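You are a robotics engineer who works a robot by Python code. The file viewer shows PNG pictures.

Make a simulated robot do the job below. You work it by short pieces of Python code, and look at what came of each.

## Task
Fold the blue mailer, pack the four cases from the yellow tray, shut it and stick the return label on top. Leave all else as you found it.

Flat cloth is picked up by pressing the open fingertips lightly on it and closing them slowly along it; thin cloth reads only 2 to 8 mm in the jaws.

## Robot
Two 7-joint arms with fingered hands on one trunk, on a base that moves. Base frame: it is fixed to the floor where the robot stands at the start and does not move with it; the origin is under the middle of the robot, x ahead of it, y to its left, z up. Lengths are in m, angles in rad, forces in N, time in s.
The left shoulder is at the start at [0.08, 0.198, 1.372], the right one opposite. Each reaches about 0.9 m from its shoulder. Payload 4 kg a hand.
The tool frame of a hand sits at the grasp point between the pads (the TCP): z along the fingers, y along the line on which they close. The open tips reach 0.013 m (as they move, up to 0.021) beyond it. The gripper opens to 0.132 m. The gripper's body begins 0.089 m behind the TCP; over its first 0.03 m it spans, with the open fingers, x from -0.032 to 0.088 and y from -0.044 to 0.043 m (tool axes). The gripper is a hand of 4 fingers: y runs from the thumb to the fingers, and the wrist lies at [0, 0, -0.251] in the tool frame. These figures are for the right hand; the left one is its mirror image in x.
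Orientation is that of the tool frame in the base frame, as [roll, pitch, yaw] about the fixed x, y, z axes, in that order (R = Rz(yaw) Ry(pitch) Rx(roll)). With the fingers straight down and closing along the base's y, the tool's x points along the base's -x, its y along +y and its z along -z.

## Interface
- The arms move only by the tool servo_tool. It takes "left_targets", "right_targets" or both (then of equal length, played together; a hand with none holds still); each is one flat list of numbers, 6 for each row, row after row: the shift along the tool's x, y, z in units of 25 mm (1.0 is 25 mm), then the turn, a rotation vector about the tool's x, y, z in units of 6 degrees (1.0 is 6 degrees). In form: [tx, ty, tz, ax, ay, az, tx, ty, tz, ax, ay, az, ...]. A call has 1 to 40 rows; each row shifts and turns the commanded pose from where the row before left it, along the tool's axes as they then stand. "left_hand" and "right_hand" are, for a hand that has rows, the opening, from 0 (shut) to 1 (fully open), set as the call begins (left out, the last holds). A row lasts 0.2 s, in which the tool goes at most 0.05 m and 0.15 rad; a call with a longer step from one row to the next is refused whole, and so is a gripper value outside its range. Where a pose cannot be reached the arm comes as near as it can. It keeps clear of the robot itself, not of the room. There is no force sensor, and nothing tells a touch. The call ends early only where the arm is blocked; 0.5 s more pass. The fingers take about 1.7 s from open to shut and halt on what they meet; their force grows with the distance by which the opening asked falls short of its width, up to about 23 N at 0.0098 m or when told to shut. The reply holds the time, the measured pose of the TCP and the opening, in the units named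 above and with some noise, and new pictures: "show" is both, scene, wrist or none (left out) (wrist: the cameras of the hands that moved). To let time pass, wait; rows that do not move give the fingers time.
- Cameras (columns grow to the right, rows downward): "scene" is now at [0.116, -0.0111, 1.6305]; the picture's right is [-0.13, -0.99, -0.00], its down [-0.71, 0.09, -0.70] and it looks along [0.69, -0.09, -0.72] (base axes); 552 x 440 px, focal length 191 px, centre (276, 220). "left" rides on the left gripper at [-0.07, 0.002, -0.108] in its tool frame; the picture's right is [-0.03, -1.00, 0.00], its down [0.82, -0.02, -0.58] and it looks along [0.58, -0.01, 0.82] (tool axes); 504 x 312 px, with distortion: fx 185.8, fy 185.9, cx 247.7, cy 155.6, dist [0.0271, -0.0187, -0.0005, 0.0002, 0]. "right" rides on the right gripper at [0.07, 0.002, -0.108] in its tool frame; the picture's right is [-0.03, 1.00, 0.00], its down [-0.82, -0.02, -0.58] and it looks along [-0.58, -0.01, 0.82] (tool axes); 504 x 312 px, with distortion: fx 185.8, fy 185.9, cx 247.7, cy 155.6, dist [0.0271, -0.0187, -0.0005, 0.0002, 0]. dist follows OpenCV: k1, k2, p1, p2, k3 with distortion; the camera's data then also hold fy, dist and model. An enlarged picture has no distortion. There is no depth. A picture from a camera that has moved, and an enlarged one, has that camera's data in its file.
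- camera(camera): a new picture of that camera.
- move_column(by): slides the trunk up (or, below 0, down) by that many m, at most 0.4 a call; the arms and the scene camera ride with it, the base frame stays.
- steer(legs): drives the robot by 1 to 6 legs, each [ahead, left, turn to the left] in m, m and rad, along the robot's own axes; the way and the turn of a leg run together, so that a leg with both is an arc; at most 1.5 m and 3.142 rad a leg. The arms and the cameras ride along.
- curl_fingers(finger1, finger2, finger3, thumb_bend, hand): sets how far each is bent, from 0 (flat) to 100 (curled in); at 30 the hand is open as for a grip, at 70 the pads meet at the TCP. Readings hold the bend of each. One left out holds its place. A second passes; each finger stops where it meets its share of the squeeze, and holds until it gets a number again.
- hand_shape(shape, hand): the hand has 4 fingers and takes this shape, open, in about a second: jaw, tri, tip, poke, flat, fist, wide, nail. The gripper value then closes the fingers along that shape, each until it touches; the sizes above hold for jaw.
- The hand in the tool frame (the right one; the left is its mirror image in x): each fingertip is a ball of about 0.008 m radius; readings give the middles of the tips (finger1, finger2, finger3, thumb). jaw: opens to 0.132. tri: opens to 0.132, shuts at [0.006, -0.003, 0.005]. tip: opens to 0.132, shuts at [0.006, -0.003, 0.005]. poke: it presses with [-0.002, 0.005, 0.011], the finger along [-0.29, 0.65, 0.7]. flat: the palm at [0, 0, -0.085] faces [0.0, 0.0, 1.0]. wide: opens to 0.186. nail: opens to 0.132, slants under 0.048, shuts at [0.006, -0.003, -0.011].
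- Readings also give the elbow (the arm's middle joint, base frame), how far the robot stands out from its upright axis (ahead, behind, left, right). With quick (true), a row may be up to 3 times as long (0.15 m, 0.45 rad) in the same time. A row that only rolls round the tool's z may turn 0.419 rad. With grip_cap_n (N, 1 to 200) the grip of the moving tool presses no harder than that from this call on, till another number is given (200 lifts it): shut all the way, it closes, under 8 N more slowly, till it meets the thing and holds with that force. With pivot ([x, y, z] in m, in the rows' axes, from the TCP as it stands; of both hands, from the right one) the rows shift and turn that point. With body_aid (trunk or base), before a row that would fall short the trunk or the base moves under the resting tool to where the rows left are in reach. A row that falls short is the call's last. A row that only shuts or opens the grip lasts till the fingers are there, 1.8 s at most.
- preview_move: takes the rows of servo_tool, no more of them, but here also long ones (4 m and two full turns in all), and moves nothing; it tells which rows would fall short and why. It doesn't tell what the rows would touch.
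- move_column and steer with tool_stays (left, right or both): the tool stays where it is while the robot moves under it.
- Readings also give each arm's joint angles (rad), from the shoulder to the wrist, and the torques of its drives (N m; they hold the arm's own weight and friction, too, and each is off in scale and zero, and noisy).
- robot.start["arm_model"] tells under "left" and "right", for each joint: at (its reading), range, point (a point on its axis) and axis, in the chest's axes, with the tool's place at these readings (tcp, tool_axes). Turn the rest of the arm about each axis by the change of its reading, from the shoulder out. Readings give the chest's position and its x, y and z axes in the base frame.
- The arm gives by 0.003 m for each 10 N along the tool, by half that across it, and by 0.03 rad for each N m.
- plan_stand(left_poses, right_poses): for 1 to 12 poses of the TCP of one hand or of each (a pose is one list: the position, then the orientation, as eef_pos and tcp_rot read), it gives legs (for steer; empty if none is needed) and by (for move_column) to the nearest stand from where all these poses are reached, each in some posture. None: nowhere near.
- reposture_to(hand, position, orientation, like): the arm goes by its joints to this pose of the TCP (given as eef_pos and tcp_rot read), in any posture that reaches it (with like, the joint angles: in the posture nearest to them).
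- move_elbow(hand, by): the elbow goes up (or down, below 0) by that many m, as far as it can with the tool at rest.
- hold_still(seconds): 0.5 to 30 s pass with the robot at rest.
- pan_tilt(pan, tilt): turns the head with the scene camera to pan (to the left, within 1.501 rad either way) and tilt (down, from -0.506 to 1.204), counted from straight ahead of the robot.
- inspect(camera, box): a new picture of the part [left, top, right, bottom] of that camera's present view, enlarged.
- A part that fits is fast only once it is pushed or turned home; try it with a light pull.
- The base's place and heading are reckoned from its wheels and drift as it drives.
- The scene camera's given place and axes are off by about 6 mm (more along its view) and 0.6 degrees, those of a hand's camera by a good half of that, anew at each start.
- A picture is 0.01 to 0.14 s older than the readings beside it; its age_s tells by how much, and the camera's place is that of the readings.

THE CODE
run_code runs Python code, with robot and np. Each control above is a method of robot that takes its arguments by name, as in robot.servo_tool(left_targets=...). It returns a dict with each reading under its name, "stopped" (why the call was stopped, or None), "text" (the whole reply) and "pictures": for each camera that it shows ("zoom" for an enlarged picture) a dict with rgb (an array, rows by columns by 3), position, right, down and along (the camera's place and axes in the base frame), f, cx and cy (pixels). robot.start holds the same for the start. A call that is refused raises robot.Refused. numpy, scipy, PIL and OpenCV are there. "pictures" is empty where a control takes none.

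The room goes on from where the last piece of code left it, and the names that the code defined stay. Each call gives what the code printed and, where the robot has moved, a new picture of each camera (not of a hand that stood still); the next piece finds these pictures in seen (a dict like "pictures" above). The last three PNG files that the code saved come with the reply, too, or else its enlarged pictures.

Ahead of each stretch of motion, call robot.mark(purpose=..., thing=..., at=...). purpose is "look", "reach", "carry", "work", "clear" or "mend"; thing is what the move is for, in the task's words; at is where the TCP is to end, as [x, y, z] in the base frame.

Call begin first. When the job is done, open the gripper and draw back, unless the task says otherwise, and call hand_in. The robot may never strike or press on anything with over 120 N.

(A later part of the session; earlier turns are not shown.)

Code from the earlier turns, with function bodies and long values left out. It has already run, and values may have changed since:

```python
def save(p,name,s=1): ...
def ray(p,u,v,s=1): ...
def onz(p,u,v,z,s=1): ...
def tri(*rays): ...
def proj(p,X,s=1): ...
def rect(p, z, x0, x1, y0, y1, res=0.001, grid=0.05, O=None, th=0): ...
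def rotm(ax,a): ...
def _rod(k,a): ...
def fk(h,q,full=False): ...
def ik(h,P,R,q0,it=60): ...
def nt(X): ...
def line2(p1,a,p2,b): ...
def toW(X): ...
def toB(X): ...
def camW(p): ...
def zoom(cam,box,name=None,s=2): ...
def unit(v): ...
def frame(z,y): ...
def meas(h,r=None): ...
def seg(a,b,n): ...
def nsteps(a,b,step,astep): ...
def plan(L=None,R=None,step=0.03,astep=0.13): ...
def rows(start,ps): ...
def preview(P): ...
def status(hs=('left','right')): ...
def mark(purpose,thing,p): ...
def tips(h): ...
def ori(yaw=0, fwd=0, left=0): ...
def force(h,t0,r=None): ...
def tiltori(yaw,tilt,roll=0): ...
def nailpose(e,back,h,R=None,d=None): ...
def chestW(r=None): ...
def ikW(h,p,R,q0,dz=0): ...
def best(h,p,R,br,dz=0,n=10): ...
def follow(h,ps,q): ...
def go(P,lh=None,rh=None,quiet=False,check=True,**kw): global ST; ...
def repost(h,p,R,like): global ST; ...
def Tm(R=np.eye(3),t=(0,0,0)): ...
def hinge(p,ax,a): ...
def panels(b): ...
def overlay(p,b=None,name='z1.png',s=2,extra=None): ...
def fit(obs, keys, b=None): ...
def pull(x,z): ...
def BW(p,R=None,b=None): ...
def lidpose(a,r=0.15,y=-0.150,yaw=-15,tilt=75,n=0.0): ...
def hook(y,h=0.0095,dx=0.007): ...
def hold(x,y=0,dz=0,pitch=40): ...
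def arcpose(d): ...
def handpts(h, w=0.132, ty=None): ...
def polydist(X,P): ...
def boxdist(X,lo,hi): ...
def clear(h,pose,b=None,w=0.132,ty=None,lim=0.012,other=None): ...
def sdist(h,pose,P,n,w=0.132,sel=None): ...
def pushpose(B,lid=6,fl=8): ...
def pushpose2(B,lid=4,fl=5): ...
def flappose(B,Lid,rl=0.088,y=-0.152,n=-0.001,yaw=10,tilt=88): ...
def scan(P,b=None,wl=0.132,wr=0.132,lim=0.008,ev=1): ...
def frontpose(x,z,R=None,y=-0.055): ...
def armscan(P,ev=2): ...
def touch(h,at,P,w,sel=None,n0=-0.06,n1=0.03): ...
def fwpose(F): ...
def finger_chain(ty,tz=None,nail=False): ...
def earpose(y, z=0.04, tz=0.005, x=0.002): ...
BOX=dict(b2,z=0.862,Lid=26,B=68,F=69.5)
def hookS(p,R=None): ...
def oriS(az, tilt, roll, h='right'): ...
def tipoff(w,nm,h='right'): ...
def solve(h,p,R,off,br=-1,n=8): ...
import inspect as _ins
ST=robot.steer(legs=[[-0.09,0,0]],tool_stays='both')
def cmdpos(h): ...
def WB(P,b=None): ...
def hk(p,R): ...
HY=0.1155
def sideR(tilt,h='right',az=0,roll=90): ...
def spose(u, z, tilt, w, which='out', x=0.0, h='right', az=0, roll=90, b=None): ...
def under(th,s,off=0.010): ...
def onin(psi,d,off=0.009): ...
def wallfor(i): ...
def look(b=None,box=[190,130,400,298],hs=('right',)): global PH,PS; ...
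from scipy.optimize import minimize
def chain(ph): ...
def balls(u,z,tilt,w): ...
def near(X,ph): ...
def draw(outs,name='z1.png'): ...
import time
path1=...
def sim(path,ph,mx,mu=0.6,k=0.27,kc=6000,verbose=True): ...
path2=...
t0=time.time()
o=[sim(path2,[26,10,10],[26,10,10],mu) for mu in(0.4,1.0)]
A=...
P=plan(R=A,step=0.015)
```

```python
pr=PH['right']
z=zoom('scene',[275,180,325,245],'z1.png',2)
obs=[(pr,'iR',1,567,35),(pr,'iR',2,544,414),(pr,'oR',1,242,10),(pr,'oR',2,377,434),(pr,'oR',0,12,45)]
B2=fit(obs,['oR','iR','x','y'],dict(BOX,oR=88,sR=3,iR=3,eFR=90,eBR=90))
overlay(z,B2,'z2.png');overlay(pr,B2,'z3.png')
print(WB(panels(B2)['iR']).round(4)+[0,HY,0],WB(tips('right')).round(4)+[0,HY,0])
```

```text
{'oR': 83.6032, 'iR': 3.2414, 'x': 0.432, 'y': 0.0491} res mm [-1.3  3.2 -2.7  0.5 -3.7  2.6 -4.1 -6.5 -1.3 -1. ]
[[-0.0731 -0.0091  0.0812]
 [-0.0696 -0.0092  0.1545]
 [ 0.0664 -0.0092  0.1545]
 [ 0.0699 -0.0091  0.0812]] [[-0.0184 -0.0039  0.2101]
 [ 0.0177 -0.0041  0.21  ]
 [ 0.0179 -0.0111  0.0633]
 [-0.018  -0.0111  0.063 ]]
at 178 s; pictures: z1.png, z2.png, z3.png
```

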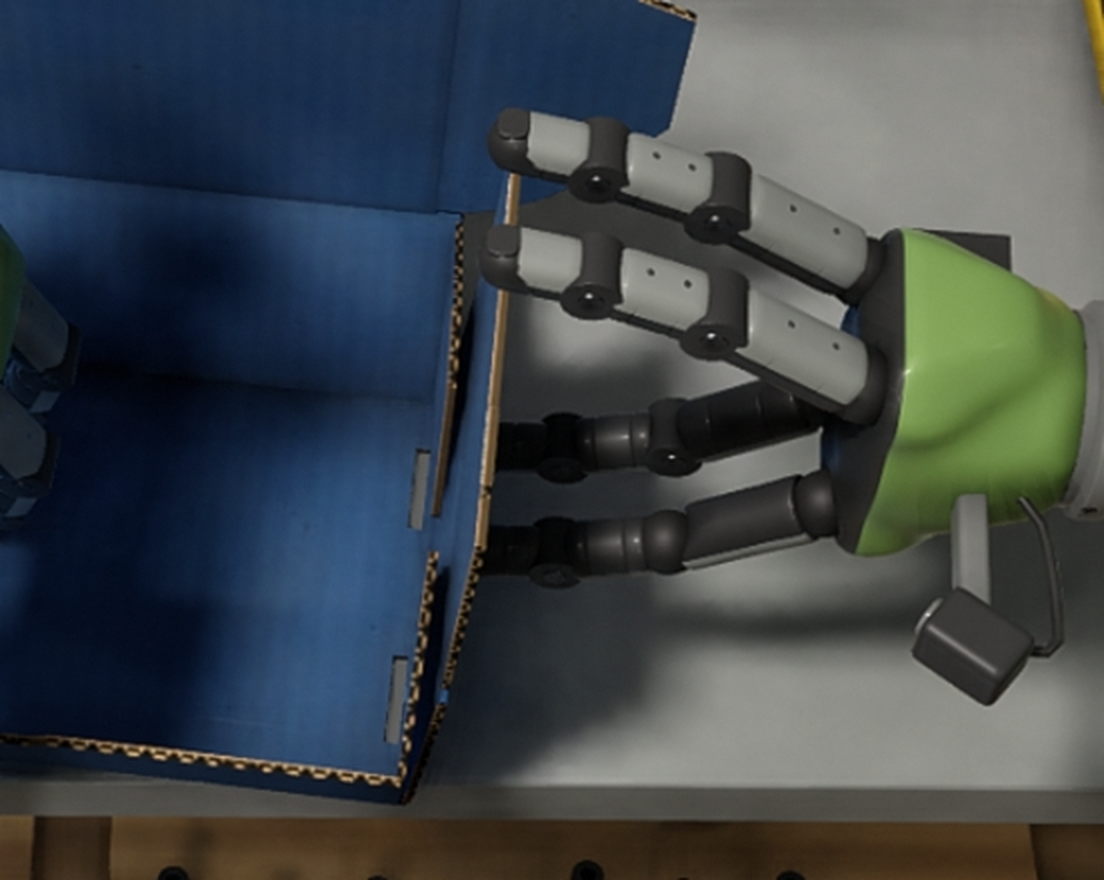

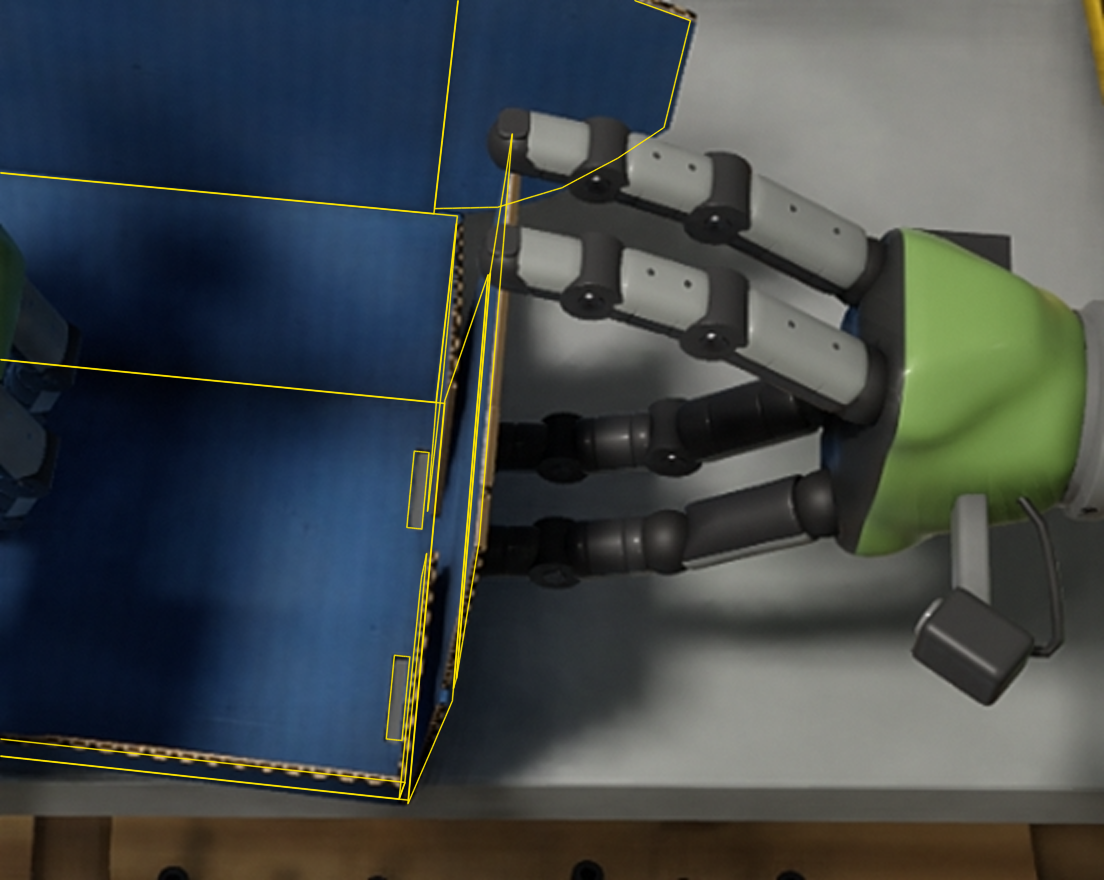

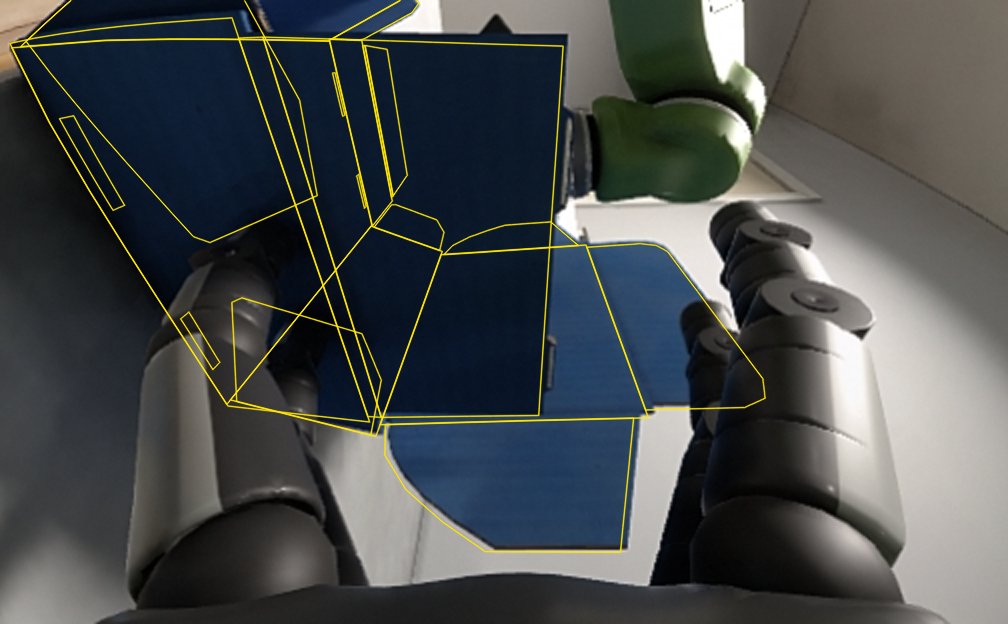

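```python
Y0=np.radians(15.6)
def creaseE(p,mx):
    mx=np.maximum(mx,Y0);s0=0.645*(mx-Y0)
    up=0.5*(mx-s0)**2+0.5*0.355*(p**2-mx**2)+0.645*Y0*(p-mx)
    return np.where(p>mx,up,0.5*(p-s0)**2)
src=_ins.getsource(sim).replace("e=0.5*k*np.sum(np.where(p>mx,0.48*p**2-0.48*mx**2+(0.48*mx)**2,(p-0.52*mx)**2))","e=k*np.sum(creaseE(p,mx))");exec(src)
path3=[(-0.0105,0.063,88,0.132),(-0.009,0.085,88,0.088),(0.001,0.106,87,0.046),(-0.003,0.09,80,0.046),(-0.008,0.072,70,0.046),(-0.009,0.063,55,0.046),(-0.009,0.064,25,0.046),(-0.009,0.062,0,0.046),(-0.009,0.045,0,0.03),(-0.009,0.035,0,0.010)]
o=[sim(path3,[88,0,0],[88,10,10],mu) for mu in(0.4,1.0)];draw(o)
A=[spose(*v) for v in path3[1:8]];P=plan(R=A,step=0.02);preview(P);armscan(P,3)
scan(P,b=dict(BOX,oR=91,sR=45,iR=45,eFR=90,eBR=90),wl=0.027,wr=0.046,ev=3,lim=0.02)
```

```text
[-0.009  0.085 88.     0.088] [89.  4.  1.] [('out', 17, 2, 0.003, 2.3)]
[ 0.001  0.106 87.     0.046] [90. 11.  9.] [('out', 17, 2, 0.023, 1.8)]
[-0.003  0.09  80.     0.046] [92.  9.  4.] [('out', 17, 2, 0.007, 3.0)]
[-0.008  0.072 70.     0.046] [91. 12. 10.] [('out', 17, 0, 0.072, 1.2), ('in', 17, 2, 0.049, 0.9)]
[-0.009  0.063 55.     0.046] [90. 27. 21.] [('out', 17, 0, 0.063, 0.5), ('in', 17, 2, 0.04, 2.0)]
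[-0.009  0.064 25.     0.046] [92. 48. 37.] [('in', 17, 2, 0.041, 2.7)]
[-0.009  0.062  0.     0.046] [90. 64. 54.] [('out', 17, 0, 0.062, 1.0), ('in', 17, 2, 0.049, 2.8)]
[-0.009  0.045  0.     0.03 ] [89. 78. 68.] [('out', 17, 0, 0.045, 4.4), ('in', 17, 2, 0.044, 3.7)]
[-0.009  0.035  0.     0.01 ] [88. 92. 83.] [('out', 17, 0, 0.035, 8.3), ('in', 17, 2, 0.042, 4.5)]
[-0.009  0.085 88.     0.088] [89.  4.  1.] [('out', 17, 2, 0.003, 2.2)]
[ 0.001  0.106 87.     0.046] [91. 10.  8.] [('out', 17, 2, 0.023, 1.6)]
[-0.003  0.09  80.     0.046] [83. 43. 26.] [('out', 13, 1, 0.001, 0.6), ('out', 14, 1, 0.005, 6.9), ('out', 15, 1, 0.006, 11.0), ('out', 16, 2, 0.003, 8.9), ('out', 17, 2, 0.007, 6.6)]
[-0.008  0.072 70.     0.046] [76. 57. 40.] [('out', 12, 0, 0.069, 0.3), ('out', 13, 0, 0.07, 21.3), ('out', 14, 0, 0.07, 43.3), ('out', 15, 0, 0.071, 52.9), ('out', 16, 0, 0.071, 28.5), ('out', 17, 2, 0.004, 23.8)]
[-0.009  0.063 55.     0.046] [73. 45. 32.] [('out', 12, 0, 0.067, 2.3), ('out', 13, 0, 0.066, 24.2), ('out', 14, 0, 0.065, 46.0), ('out', 15, 0, 0.065, 50.2), ('out', 16, 0, 0.064, 23.4), ('in', 17, 2, 0.057, 0.8)]
[-0.009  0.064 25.     0.046] [90. 50. 37.] [('in', 17, 2, 0.043, 1.6)]
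[-0.009  0.062  0.     0.046] [92. 67. 51.] [('in', 17, 2, 0.046, 2.9)]
[-0.009  0.045  0.     0.03 ] [89. 80. 66.] [('out', 17, 0, 0.045, 3.3), ('in', 17, 2, 0.044, 3.6)]
[-0.009  0.035  0.     0.01 ] [88. 97. 78.] [('out', 17, 0, 0.035, 7.3), ('in', 17, 2, 0.041, 4.4)]
17 rows: every row is in reach
right fingertips at the last pose, as now bent (base frame): [[0.697, -0.049, 0.924], [0.733, -0.048, 0.924], [0.738, -0.194, 0.925], [0.702, -0.196, 0.924]]
r 0 [ 0.418 -0.078  0.999] [ 0.32 -0.06  0.71  0.78  2.28 -2.2  -0.95] j3 [-0.02 -0.19  1.2 ] j4 [ 0.11 -0.23  1.09] 
r 3 [ 0.419 -0.068  0.974] [ 0.28 -0.12  0.77  0.88  2.02 -2.11 -0.93] j3 [-0.03 -0.19  1.2 ] j4 [ 0.1  -0.23  1.09] 
r 6 [ 0.42  -0.063  0.957] [ 0.21 -0.18  0.85  0.98  1.76 -2.08 -0.83] j3 [-0.04 -0.19  1.2 ] j4 [ 0.09 -0.22  1.09] 
r 9 [ 0.421 -0.056  0.949] [ 0.07 -0.21  0.94  1.06  1.47 -2.1  -0.67] j3 [-0.04 -0.19  1.2 ] j4 [ 0.09 -0.2   1.1 ] 
r 12 [ 0.421 -0.049  0.944] [-0.1  -0.18  1.    1.06  1.2  -2.19 -0.47] j3 [-0.04 -0.2   1.2 ] j4 [ 0.11 -0.18  1.11] 
r 15 [ 0.422 -0.045  0.933] [-0.28 -0.08  0.99  0.95  0.95 -2.31 -0.29] j3 [-0.02 -0.2   1.2 ] j4 [ 0.13 -0.16  1.13] 
r 16 [ 0.422 -0.044  0.929] [-0.34 -0.03  0.98  0.9   0.87 -2.35 -0.23] j3 [-0.01 -0.2   1.2 ] j4 [ 0.14 -0.14  1.13] 
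0 {'right': {'oR': ('f32', 20), 'sR': ('f32', 20), 'iR': ('f32', 20)}}
3 {'right': {'eFR': ('thtip', 5), 'eBR': ('f3tip', 7), 'oR': ('thtip', 0), 'sR': ('thtip', 0), 'iR': ('thtip', 3)}}
6 {'right': {'eFR': ('thtip', 4), 'eBR': ('f3tip', 5), 'oR': ('f3tip', 1), 'sR': ('f3tip', 5), 'iR': ('f3tip', 11)}}
9 {'right': {'eFR': ('thtip', 5), 'eBR': ('f3tip', 5), 'oR': ('thtip', 2), 'sR': ('thtip', 8), 'iR': ('f3tip', 14)}}
12 {'right': {'eFR': ('thtip', 4), 'eBR': ('f3tip', 5), 'oR': ('thtip', 1), 'sR': ('thtip', 6), 'iR': ('f1tip', 2)}}
15 {'right': {'eFR': ('thtip', 4), 'eBR': ('f3tip', 5), 'oR': ('thtip', 2), 'sR': ('th2', 8), 'iR': ('f12', -8)}}
at 178 s; pictures: scene, z1.png
```

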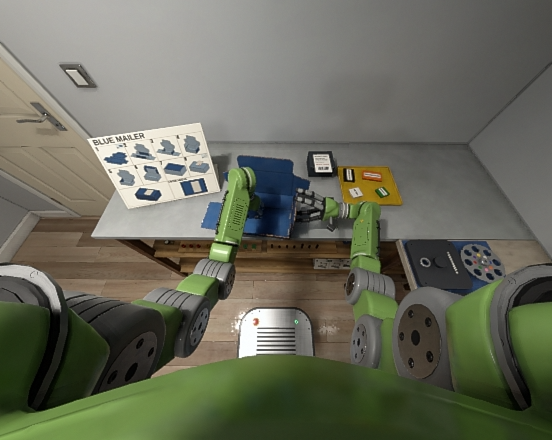

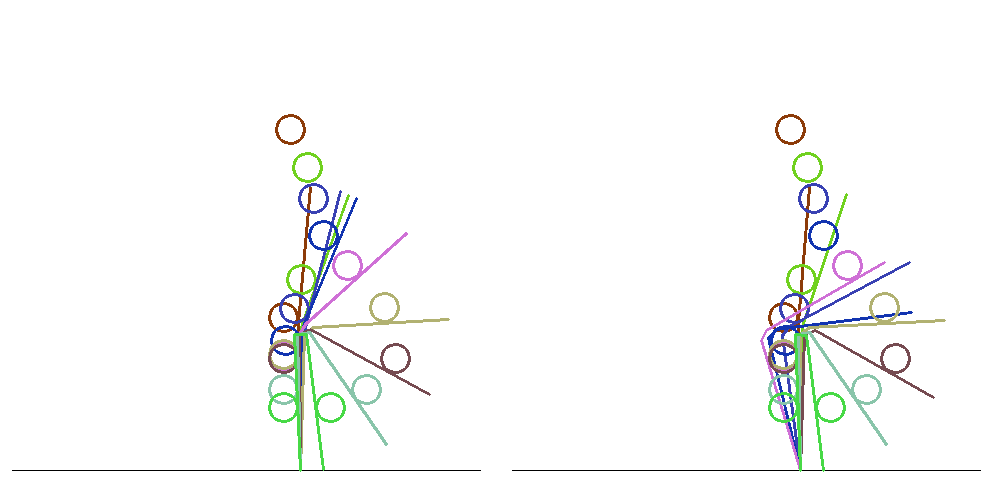

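```python
path3=[(-0.0105,0.063,88,0.132),(-0.008,0.088,88,0.082),(0.004,0.113,88,0.032),(-0.003,0.103,82,0.032),(-0.013,0.086,70,0.032),(-0.012,0.067,55,0.032),(-0.009,0.066,25,0.032),(-0.009,0.064,0,0.032),(-0.009,0.045,0,0.026),(-0.009,0.035,0,0.010)]
o=[sim(path3,[88,0,0],[88,10,10],mu) for mu in(0.4,1.1)]
p2=[(v[0]+0.003,)+v[1:] for v in path3];o.append(sim(p2[:7],[90,0,0],[90,10,10],1.0));draw(o)
```

```text
[-0.008  0.088 88.     0.082] [89.  5.  2.] [('out', 17, 2, 0.005, 2.2)]
[ 0.004  0.113 88.     0.032] [89. 13. 11.] [('out', 17, 2, 0.03, 1.7)]
[-0.003  0.103 82.     0.032] [88. 12.  9.] [('out', 17, 2, 0.02, 2.2)]
[-0.013  0.086 70.     0.032] [85. 14. 11.] [('out', 17, 2, 0.002, 1.1), ('in', 17, 2, 0.05, 0.9)]
[-0.012  0.067 55.     0.032] [87. 30. 21.] [('in', 17, 2, 0.029, 2.7)]
[-0.009  0.066 25.     0.032] [92. 53. 37.] [('in', 17, 2, 0.026, 4.1)]
[-0.009  0.064  0.     0.032] [90. 70. 56.] [('out', 17, 0, 0.064, 1.6), ('in', 17, 2, 0.035, 4.1)]
[-0.009  0.045  0.     0.026] [89. 81. 70.] [('out', 17, 0, 0.045, 4.4), ('in', 17, 2, 0.041, 4.0)]
[-0.009  0.035  0.     0.01 ] [88. 92. 83.] [('out', 17, 0, 0.035, 8.2), ('in', 17, 2, 0.042, 4.5)]
[-0.008  0.088 88.     0.082] [90.  5.  2.] [('out', 17, 2, 0.005, 2.1)]
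[ 0.004  0.113 88.     0.032] [90. 11.  9.] [('out', 17, 2, 0.03, 1.4)]
[-0.003  0.103 82.     0.032] [76. 35. 25.] [('out', 16, 2, 0.021, 0.6), ('out', 17, 2, 0.025, 2.8)]
[-0.013  0.086 70.     0.032] [62. 74. 34.] [('out', 11, 1, 0.006, 20.2), ('out', 12, 1, 0.006, 21.4), ('out', 13, 2, 0.003, 14.4), ('out', 14, 2, 0.007, 7.2)]
[-0.012  0.067 55.     0.032] [ 58. 112.  67.] [('out', 9, 0, 0.075, 16.8), ('out', 10, 0, 0.075, 48.4), ('out', 11, 1, 0.004, 66.6), ('out', 12, 2, 0.001, 60.2), ('out', 13, 2, 0.003, 36.3), ('out', 14, 2, 0.005, 12.4)]
[-0.009  0.066 25.     0.032] [55. 88. 53.] [('out', 11, 2, 0.003, 0.8), ('out', 12, 2, 0.007, 0.7), ('out', 13, 2, 0.011, 0.6), ('out', 14, 2, 0.015, 0.6), ('out', 15, 2, 0.019, 0.7), ('out', 16, 2, 0.024, 0.7), ('out', 17, 2, 0.028, 0.8)]
[-0.009  0.064  0.     0.032] [53. 88. 55.] [('out', 17, 2, 0.03, 3.1)]
[-0.009  0.045  0.     0.026] [ 46. 100.  65.] [('out', 17, 2, 0.039, 3.5)]
[-0.009  0.035  0.     0.01 ] [ 41. 104.  69.] [('out', 16, 2, 0.041, 0.3), ('out', 17, 2, 0.045, 3.1)]
[-0.005  0.088 88.     0.082] [92.  5.  2.] [('out', 17, 2, 0.005, 2.1)]
[ 0.007  0.113 88.     0.032] [91. 12.  9.] [('out', 17, 2, 0.03, 1.5)]
[ 0.     0.103 82.     0.032] [78. 35. 25.] [('out', 16, 2, 0.021, 1.0), ('out', 17, 2, 0.026, 2.4)]
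[-0.01   0.086 70.     0.032] [64. 75. 36.] [('out', 10, 1, 0.001, 1.6), ('out', 11, 1, 0.005, 26.0), ('out', 12, 1, 0.006, 26.9), ('out', 13, 2, 0.003, 17.6), ('out', 14, 2, 0.007, 7.9)]
[-0.009  0.067 55.     0.032] [ 60. 114.  71.] [('out', 9, 0, 0.075, 25.3), ('out', 10, 0, 0.075, 57.8), ('out', 11, 1, 0.004, 62.7), ('out', 12, 2, 0.002, 58.2), ('out', 13, 2, 0.003, 32.8), ('out', 14, 2, 0.005, 7.3)]
[-0.006  0.066 25.     0.032] [55. 78. 63.] [('out', 11, 2, 0.007, 0.6), ('out', 16, 2, 0.027, 0.4), ('out', 17, 2, 0.032, 0.6)]
at 178 s; pictures: z1.png
```

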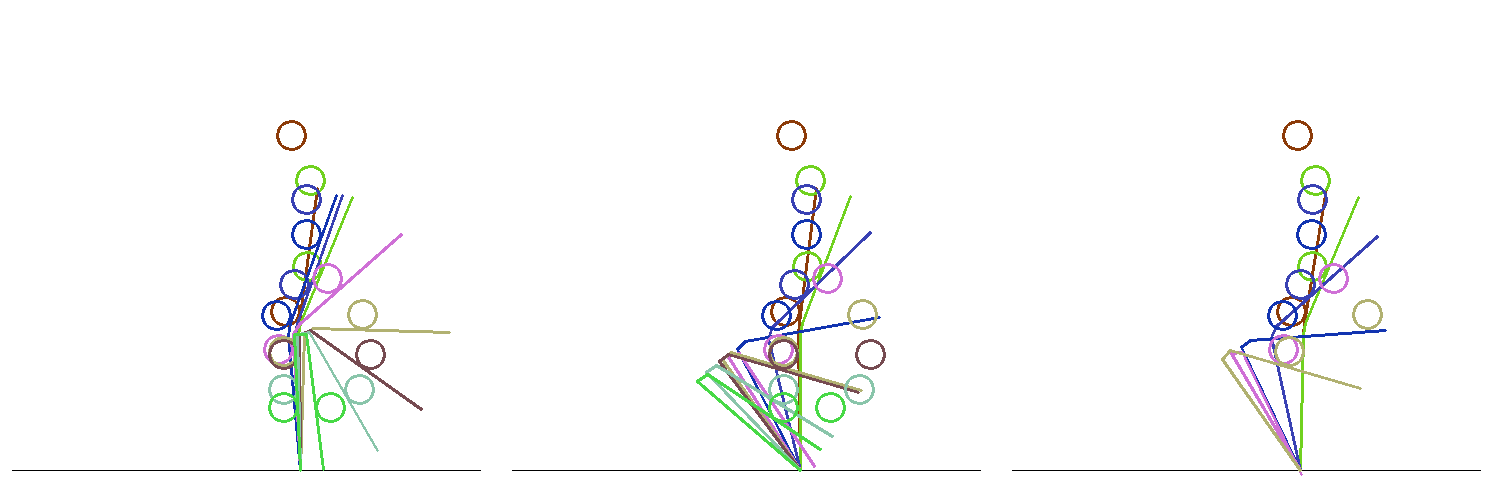

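```python
path4=[(-0.0105,0.063,88,0.132),(-0.009,0.061,98,0.132),(-0.009,0.060,98,0.08),(-0.009,0.060,90,0.048),(-0.009,0.062,55,0.048),(-0.009,0.063,25,0.048),(-0.009,0.062,0,0.048)]
o=[sim(path4,[88,-1,-1],[88,10,10],mu) for mu in(0.4,1.1)];draw(o)
A=[spose(*v) for v in path4[1:4]];P=plan(R=A,step=0.011);preview(P);armscan(P,1)
scan(P,b=dict(BOX,oR=88,eFR=90,eBR=90),wl=0.027,wr=0.08,ev=1,lim=0.04)
```

```text
[-0.009  0.061 98.     0.132] [89. -0. -0.] [('out', 17, 0, 0.061, 3.2)]
[-0.009  0.06  98.     0.08 ] [89. -0. -0.] [('out', 17, 0, 0.06, 3.3)]
[-0.009  0.06  90.     0.048] [90.  1.  1.] [('out', 17, 0, 0.06, 3.2)]
[-0.009  0.062 55.     0.048] [92. 26. 18.] [('in', 17, 2, 0.039, 2.0)]
[-0.009  0.063 25.     0.048] [92. 48. 38.] [('in', 17, 2, 0.042, 2.6)]
[-0.009  0.062  0.     0.048] [90. 64. 54.] [('out', 17, 0, 0.062, 0.9), ('in', 17, 2, 0.051, 2.7)]
[-0.009  0.061 98.     0.132] [89. -0. -0.] [('out', 17, 0, 0.061, 3.2)]
[-0.009  0.06  98.     0.08 ] [89. -0. -0.] [('out', 17, 0, 0.06, 3.3)]
[-0.009  0.06  90.     0.048] [90.  1.  1.] [('out', 17, 0, 0.06, 3.2)]
[-0.009  0.062 55.     0.048] [92. 27. 17.] [('in', 17, 2, 0.039, 1.9)]
[-0.009  0.063 25.     0.048] [92. 49. 35.] [('in', 17, 2, 0.042, 2.6)]
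[-0.009  0.062  0.     0.048] [92. 66. 51.] [('in', 17, 2, 0.048, 2.8)]
7 rows: every row is in reach
right fingertips at the last pose, as now bent (base frame): [[0.7, -0.153, 1.029], [0.736, -0.151, 1.029], [0.737, -0.152, 0.882], [0.701, -0.153, 0.882]]
r 0 [ 0.417 -0.084  0.997] [ 0.34 -0.01  0.65  0.7   2.38 -2.24 -0.98] j3 [-0.01 -0.19  1.2 ] j4 [ 0.11 -0.24  1.09] 
r 1 [ 0.416 -0.09   0.996] [ 0.34  0.05  0.59  0.63  2.48 -2.3  -1.01] j3 [-0.  -0.2  1.2] j4 [ 0.12 -0.24  1.09] 
r 2 [ 0.417 -0.088  0.987] [ 0.34  0.08  0.56  0.6   2.47 -2.3  -1.04] j3 [ 0.  -0.2  1.2] j4 [ 0.12 -0.24  1.09] 
r 3 [ 0.417 -0.087  0.978] [ 0.34  0.1   0.53  0.58  2.46 -2.29 -1.07] j3 [ 0.01 -0.2   1.2 ] j4 [ 0.13 -0.24  1.09] 
r 4 [ 0.417 -0.086  0.969] [ 0.34  0.14  0.49  0.55  2.46 -2.29 -1.11] j3 [ 0.01 -0.2   1.2 ] j4 [ 0.13 -0.24  1.09] 
r 5 [ 0.417 -0.083  0.961] [ 0.33  0.1   0.52  0.59  2.37 -2.24 -1.12] j3 [ 0.01 -0.2   1.2 ] j4 [ 0.13 -0.24  1.08] 
r 6 [ 0.418 -0.079  0.954] [ 0.33  0.07  0.55  0.63  2.28 -2.2  -1.12] j3 [ 0.  -0.2  1.2] j4 [ 0.12 -0.24  1.08] 
0 {'right': {'eFR': ('thtip', 11), 'eBR': ('f3tip', 12), 'oR': ('thtip', 6), 'sR': ('thtip', 1), 'iR': ('thtip', -1)}}
1 {'right': {'eFR': ('thtip', 13), 'eBR': ('f3tip', 13), 'oR': ('thtip', 6), 'sR': ('thtip', 2), 'iR': ('thtip', 1)}}
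2 {'right': {'eFR': ('thtip', 9), 'eBR': ('f3tip', 10), 'oR': ('f3tip', 0), 'sR': ('f3tip', 0), 'iR': ('f3tip', 0)}}
3 {'right': {'eFR': ('thtip', 6), 'eBR': ('f3tip', 7), 'oR': ('f3tip', -1), 'sR': ('f3tip', 1), 'iR': ('f3tip', 6), 'table': ('wrist', 35)}}
4 {'right': {'eFR': ('thtip', 4), 'eBR': ('f3tip', 4), 'oR': ('f3tip', -2), 'sR': ('f3tip', 7), 'iR': ('f1tip', 8), 'table': ('wrist', 26)}}
5 {'right': {'eFR': ('thtip', 3), 'eBR': ('f3tip', 3), 'oR': ('f3tip', -2), 'sR': ('f3tip', 15), 'iR': ('f1tip', 2), 'table': ('f30', 31)}}
6 {'right': {'floor': ('f32', 34), 'eFR': ('thtip', 3), 'eBR': ('f3tip', 3), 'oR': ('thtip', -2), 'sR': ('thtip', 23), 'iR': ('f2tip', -5), 'table': ('f31', 27)}}
at 178 s; pictures: scene, z1.png
```

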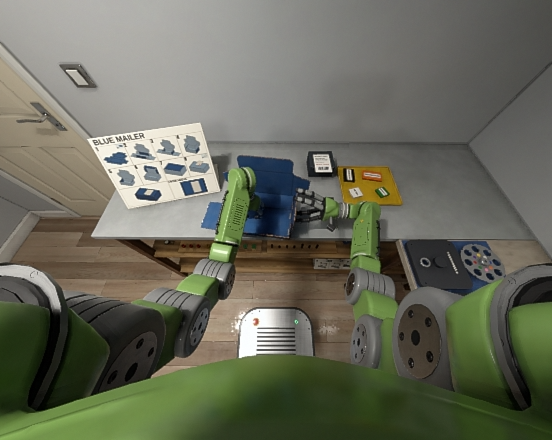

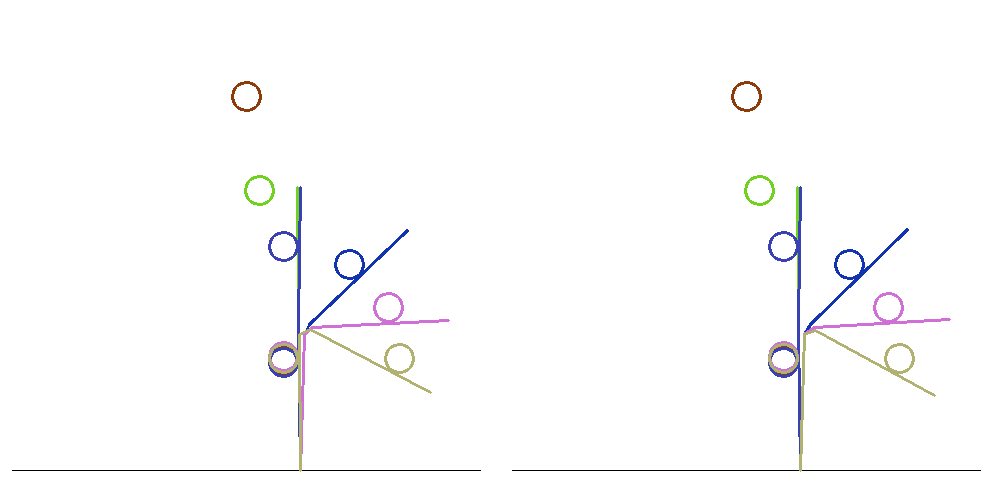

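```python
A=[spose(-0.0095,0.061,98,0.132),spose(-0.0095,0.060,97,0.08),spose(-0.0095,0.061,93,0.048)]
mark('work','right side wall of the blue mailer',spose(-0.009,0.062,0,0.048)[0])
go(plan(R=A[:1],step=0.011),quiet=True)
go(plan(R=A[1:],step=0.010),rh=0.048/0.186)
print(ST['right_fingertips'],ST['right_bend']);print(WB(tips('right')).round(4)+[0,HY,0])
look(box=[250,160,350,240])
```

```text
right pos [ 0.4171 -0.0818  0.9536] err mm [-0.2 -0.3 -1.1] rot err deg [ 0.1 -0.1 -0.1] w 0.0588 q [0.326, 0.103, 0.508, 0.602, 2.346, -2.232, -1.131] tau [-0.18, 14.8, 8.27, 5.74, 0.73, 0.65, -0.03]
[[0.0181, 0.0339, 0.004], [-0.0184, 0.0341, 0.0049], [-0.018, -0.0363, 0.0047], [0.0184, -0.0402, 0.0047]] [54.0, 54.0, 53.0, 51.0]
[[-0.0183 -0.0143  0.1256]
 [ 0.0182 -0.0135  0.126 ]
 [ 0.0179 -0.0099  0.0556]
 [-0.0185 -0.0096  0.0517]]
at 180 s; pictures: scene, right, z1.png, z2.png
```

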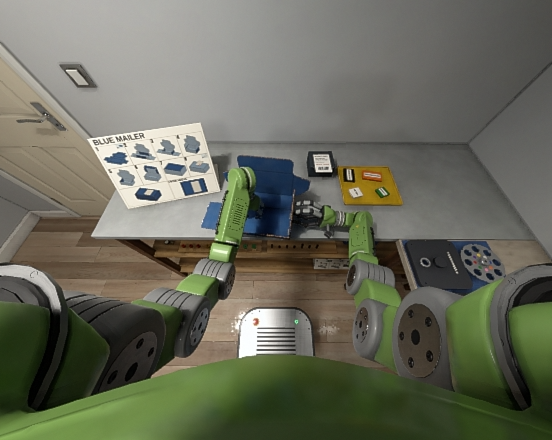

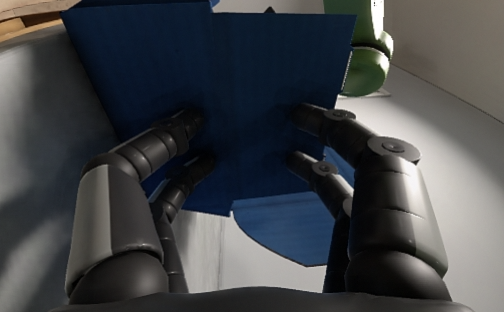

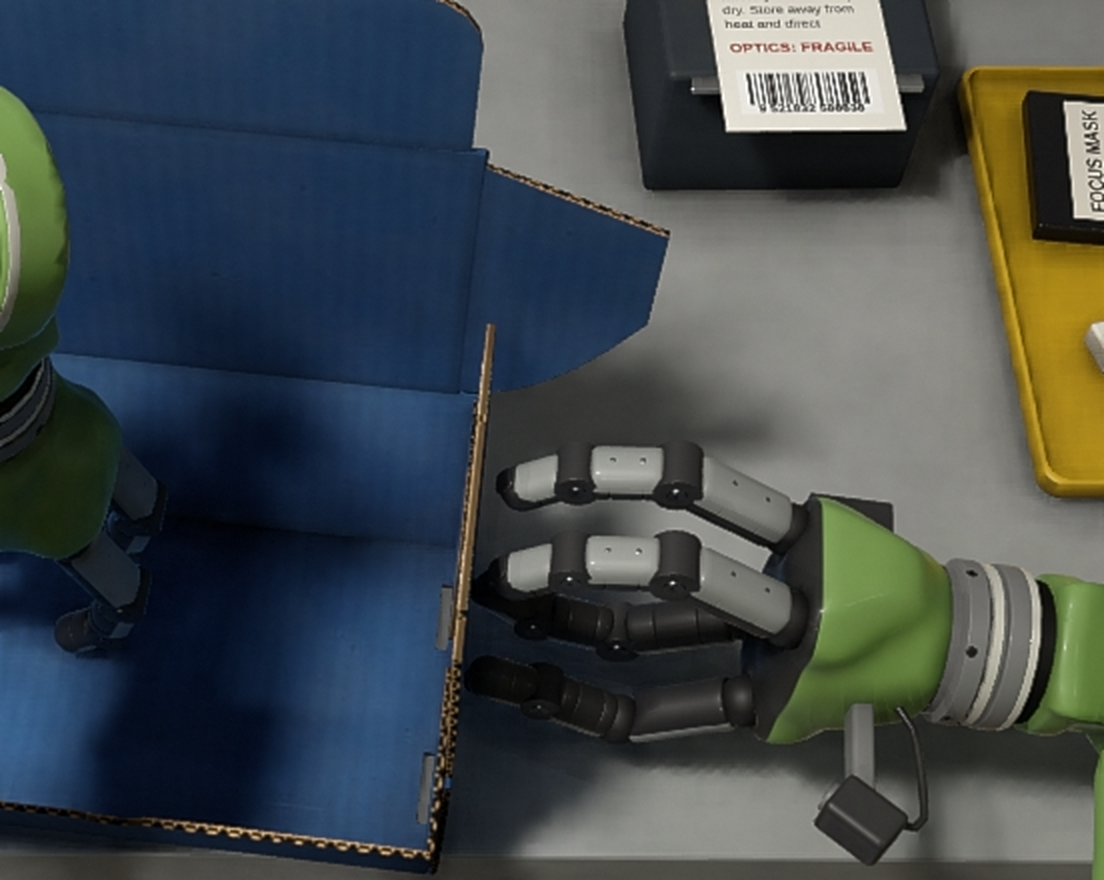

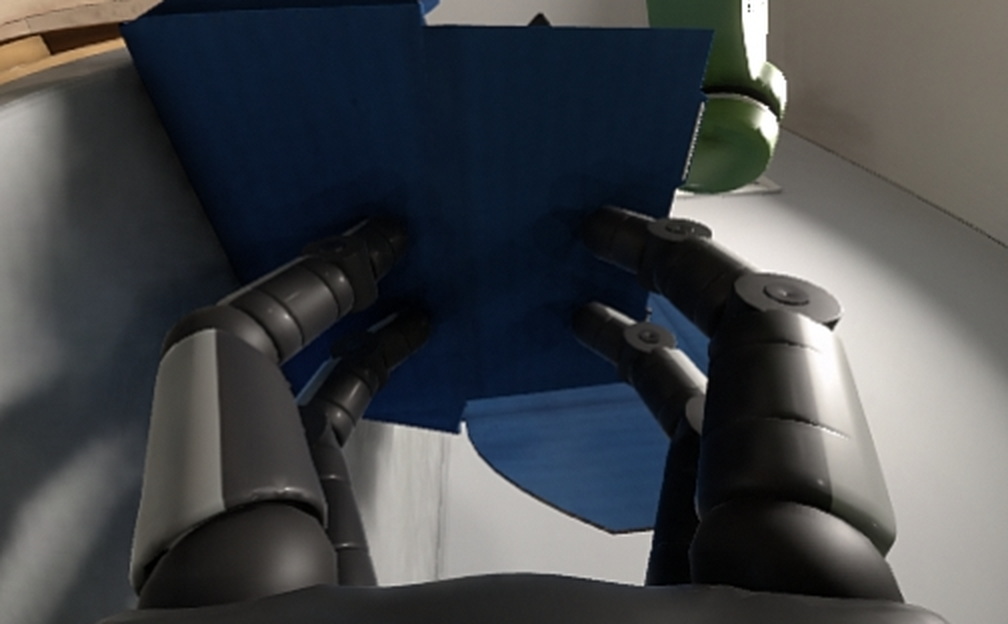

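```python
A=[spose(-0.0095,0.061,t,0.05) for t in(75,55,35,15,0)]
P=plan(R=A,step=0.02,astep=0.12)
go(P)
print(ST['right_fingertips'],ST['right_bend']);print(WB(tips('right')).round(4)+[0,HY,0])
look(box=[230,160,330,240],hs=('right','left'))
```

```text
right pos [ 0.4237 -0.0367  0.9562] err mm [ 1.4  5.4 28.2] rot err deg [ 2.4 -1.6  0.4] w 0.046 q [-0.333, -0.038, 1.038, 0.906, 0.932, -2.386, -0.215] tau [0.48, -10.66, -6.43, -7.64, -1.01, -0.48, -0.13]
[[0.0184, 0.025, 0.0027], [-0.0184, 0.0217, 0.0032], [-0.0176, -0.0313, 0.0042], [0.0184, -0.0323, 0.0049]] [61.0, 62.0, 56.0, 55.0]
[[-0.0178  0.054   0.0922]
 [ 0.019   0.051   0.0924]
 [ 0.0187 -0.0019  0.089 ]
 [-0.0173 -0.0031  0.0874]]
at 184 s; pictures: scene, right, left, z1.png, z2.png, z3.png
```

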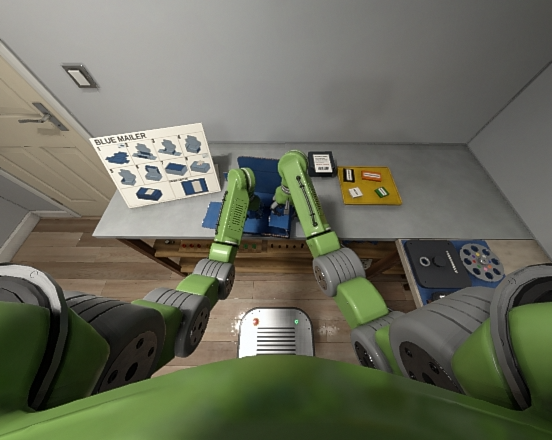

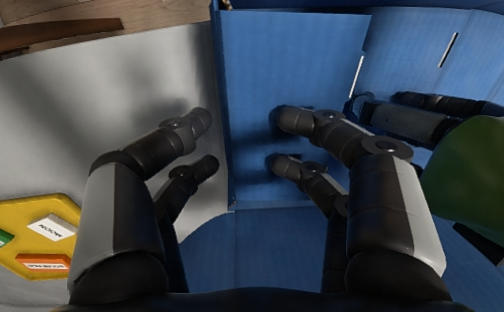

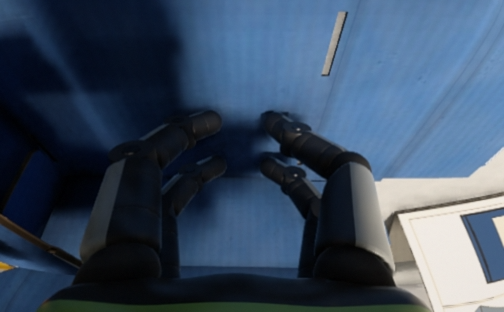

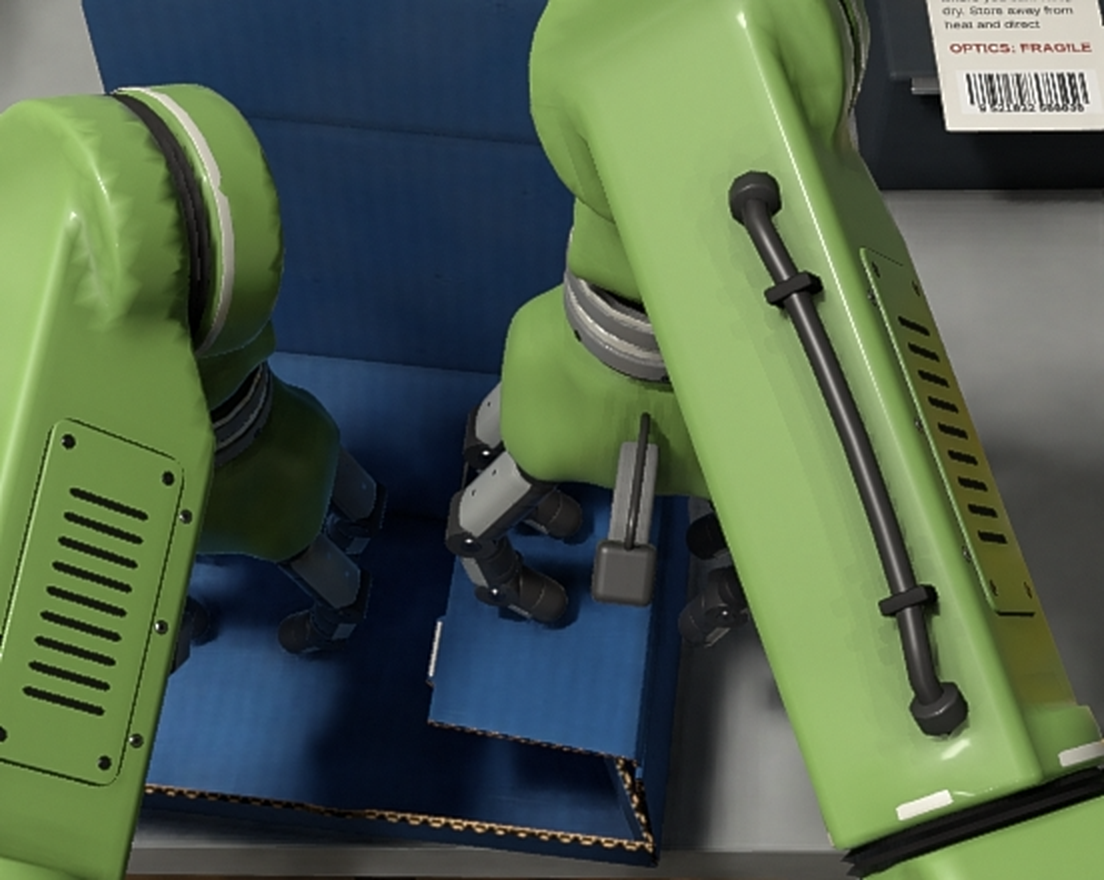

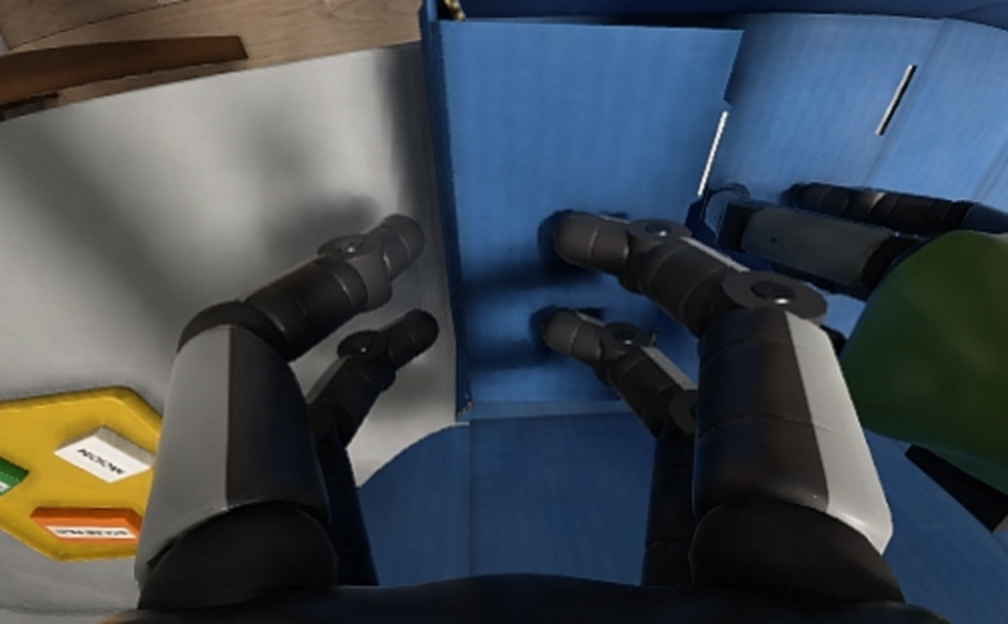

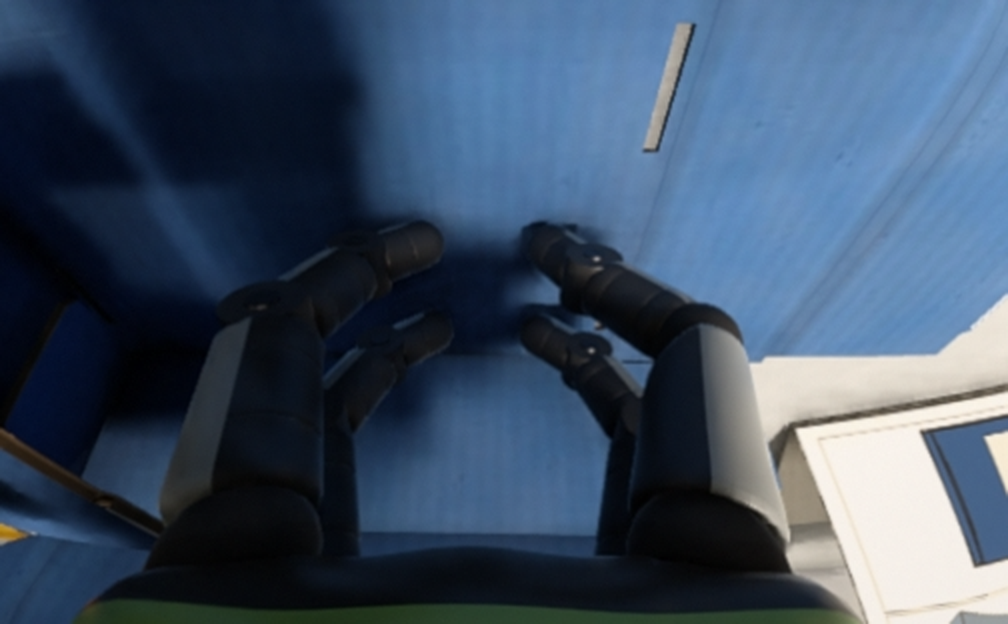

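```python
tau0=np.array([0,13.5,8.9,5.8,0.3,0.5,0]);print(force('right',tau0))
z=zoom('scene',[262,210,302,242],'z1.png',2)
zr=zoom('right',[170,0,290,74],'z2.png',2)
zl=zoom('left',[0,100,160,312],'z3.png',2)
```

```text
[-0.3197  3.619  41.8357]
at 184 s; pictures: z1.png, z2.png, z3.png
```

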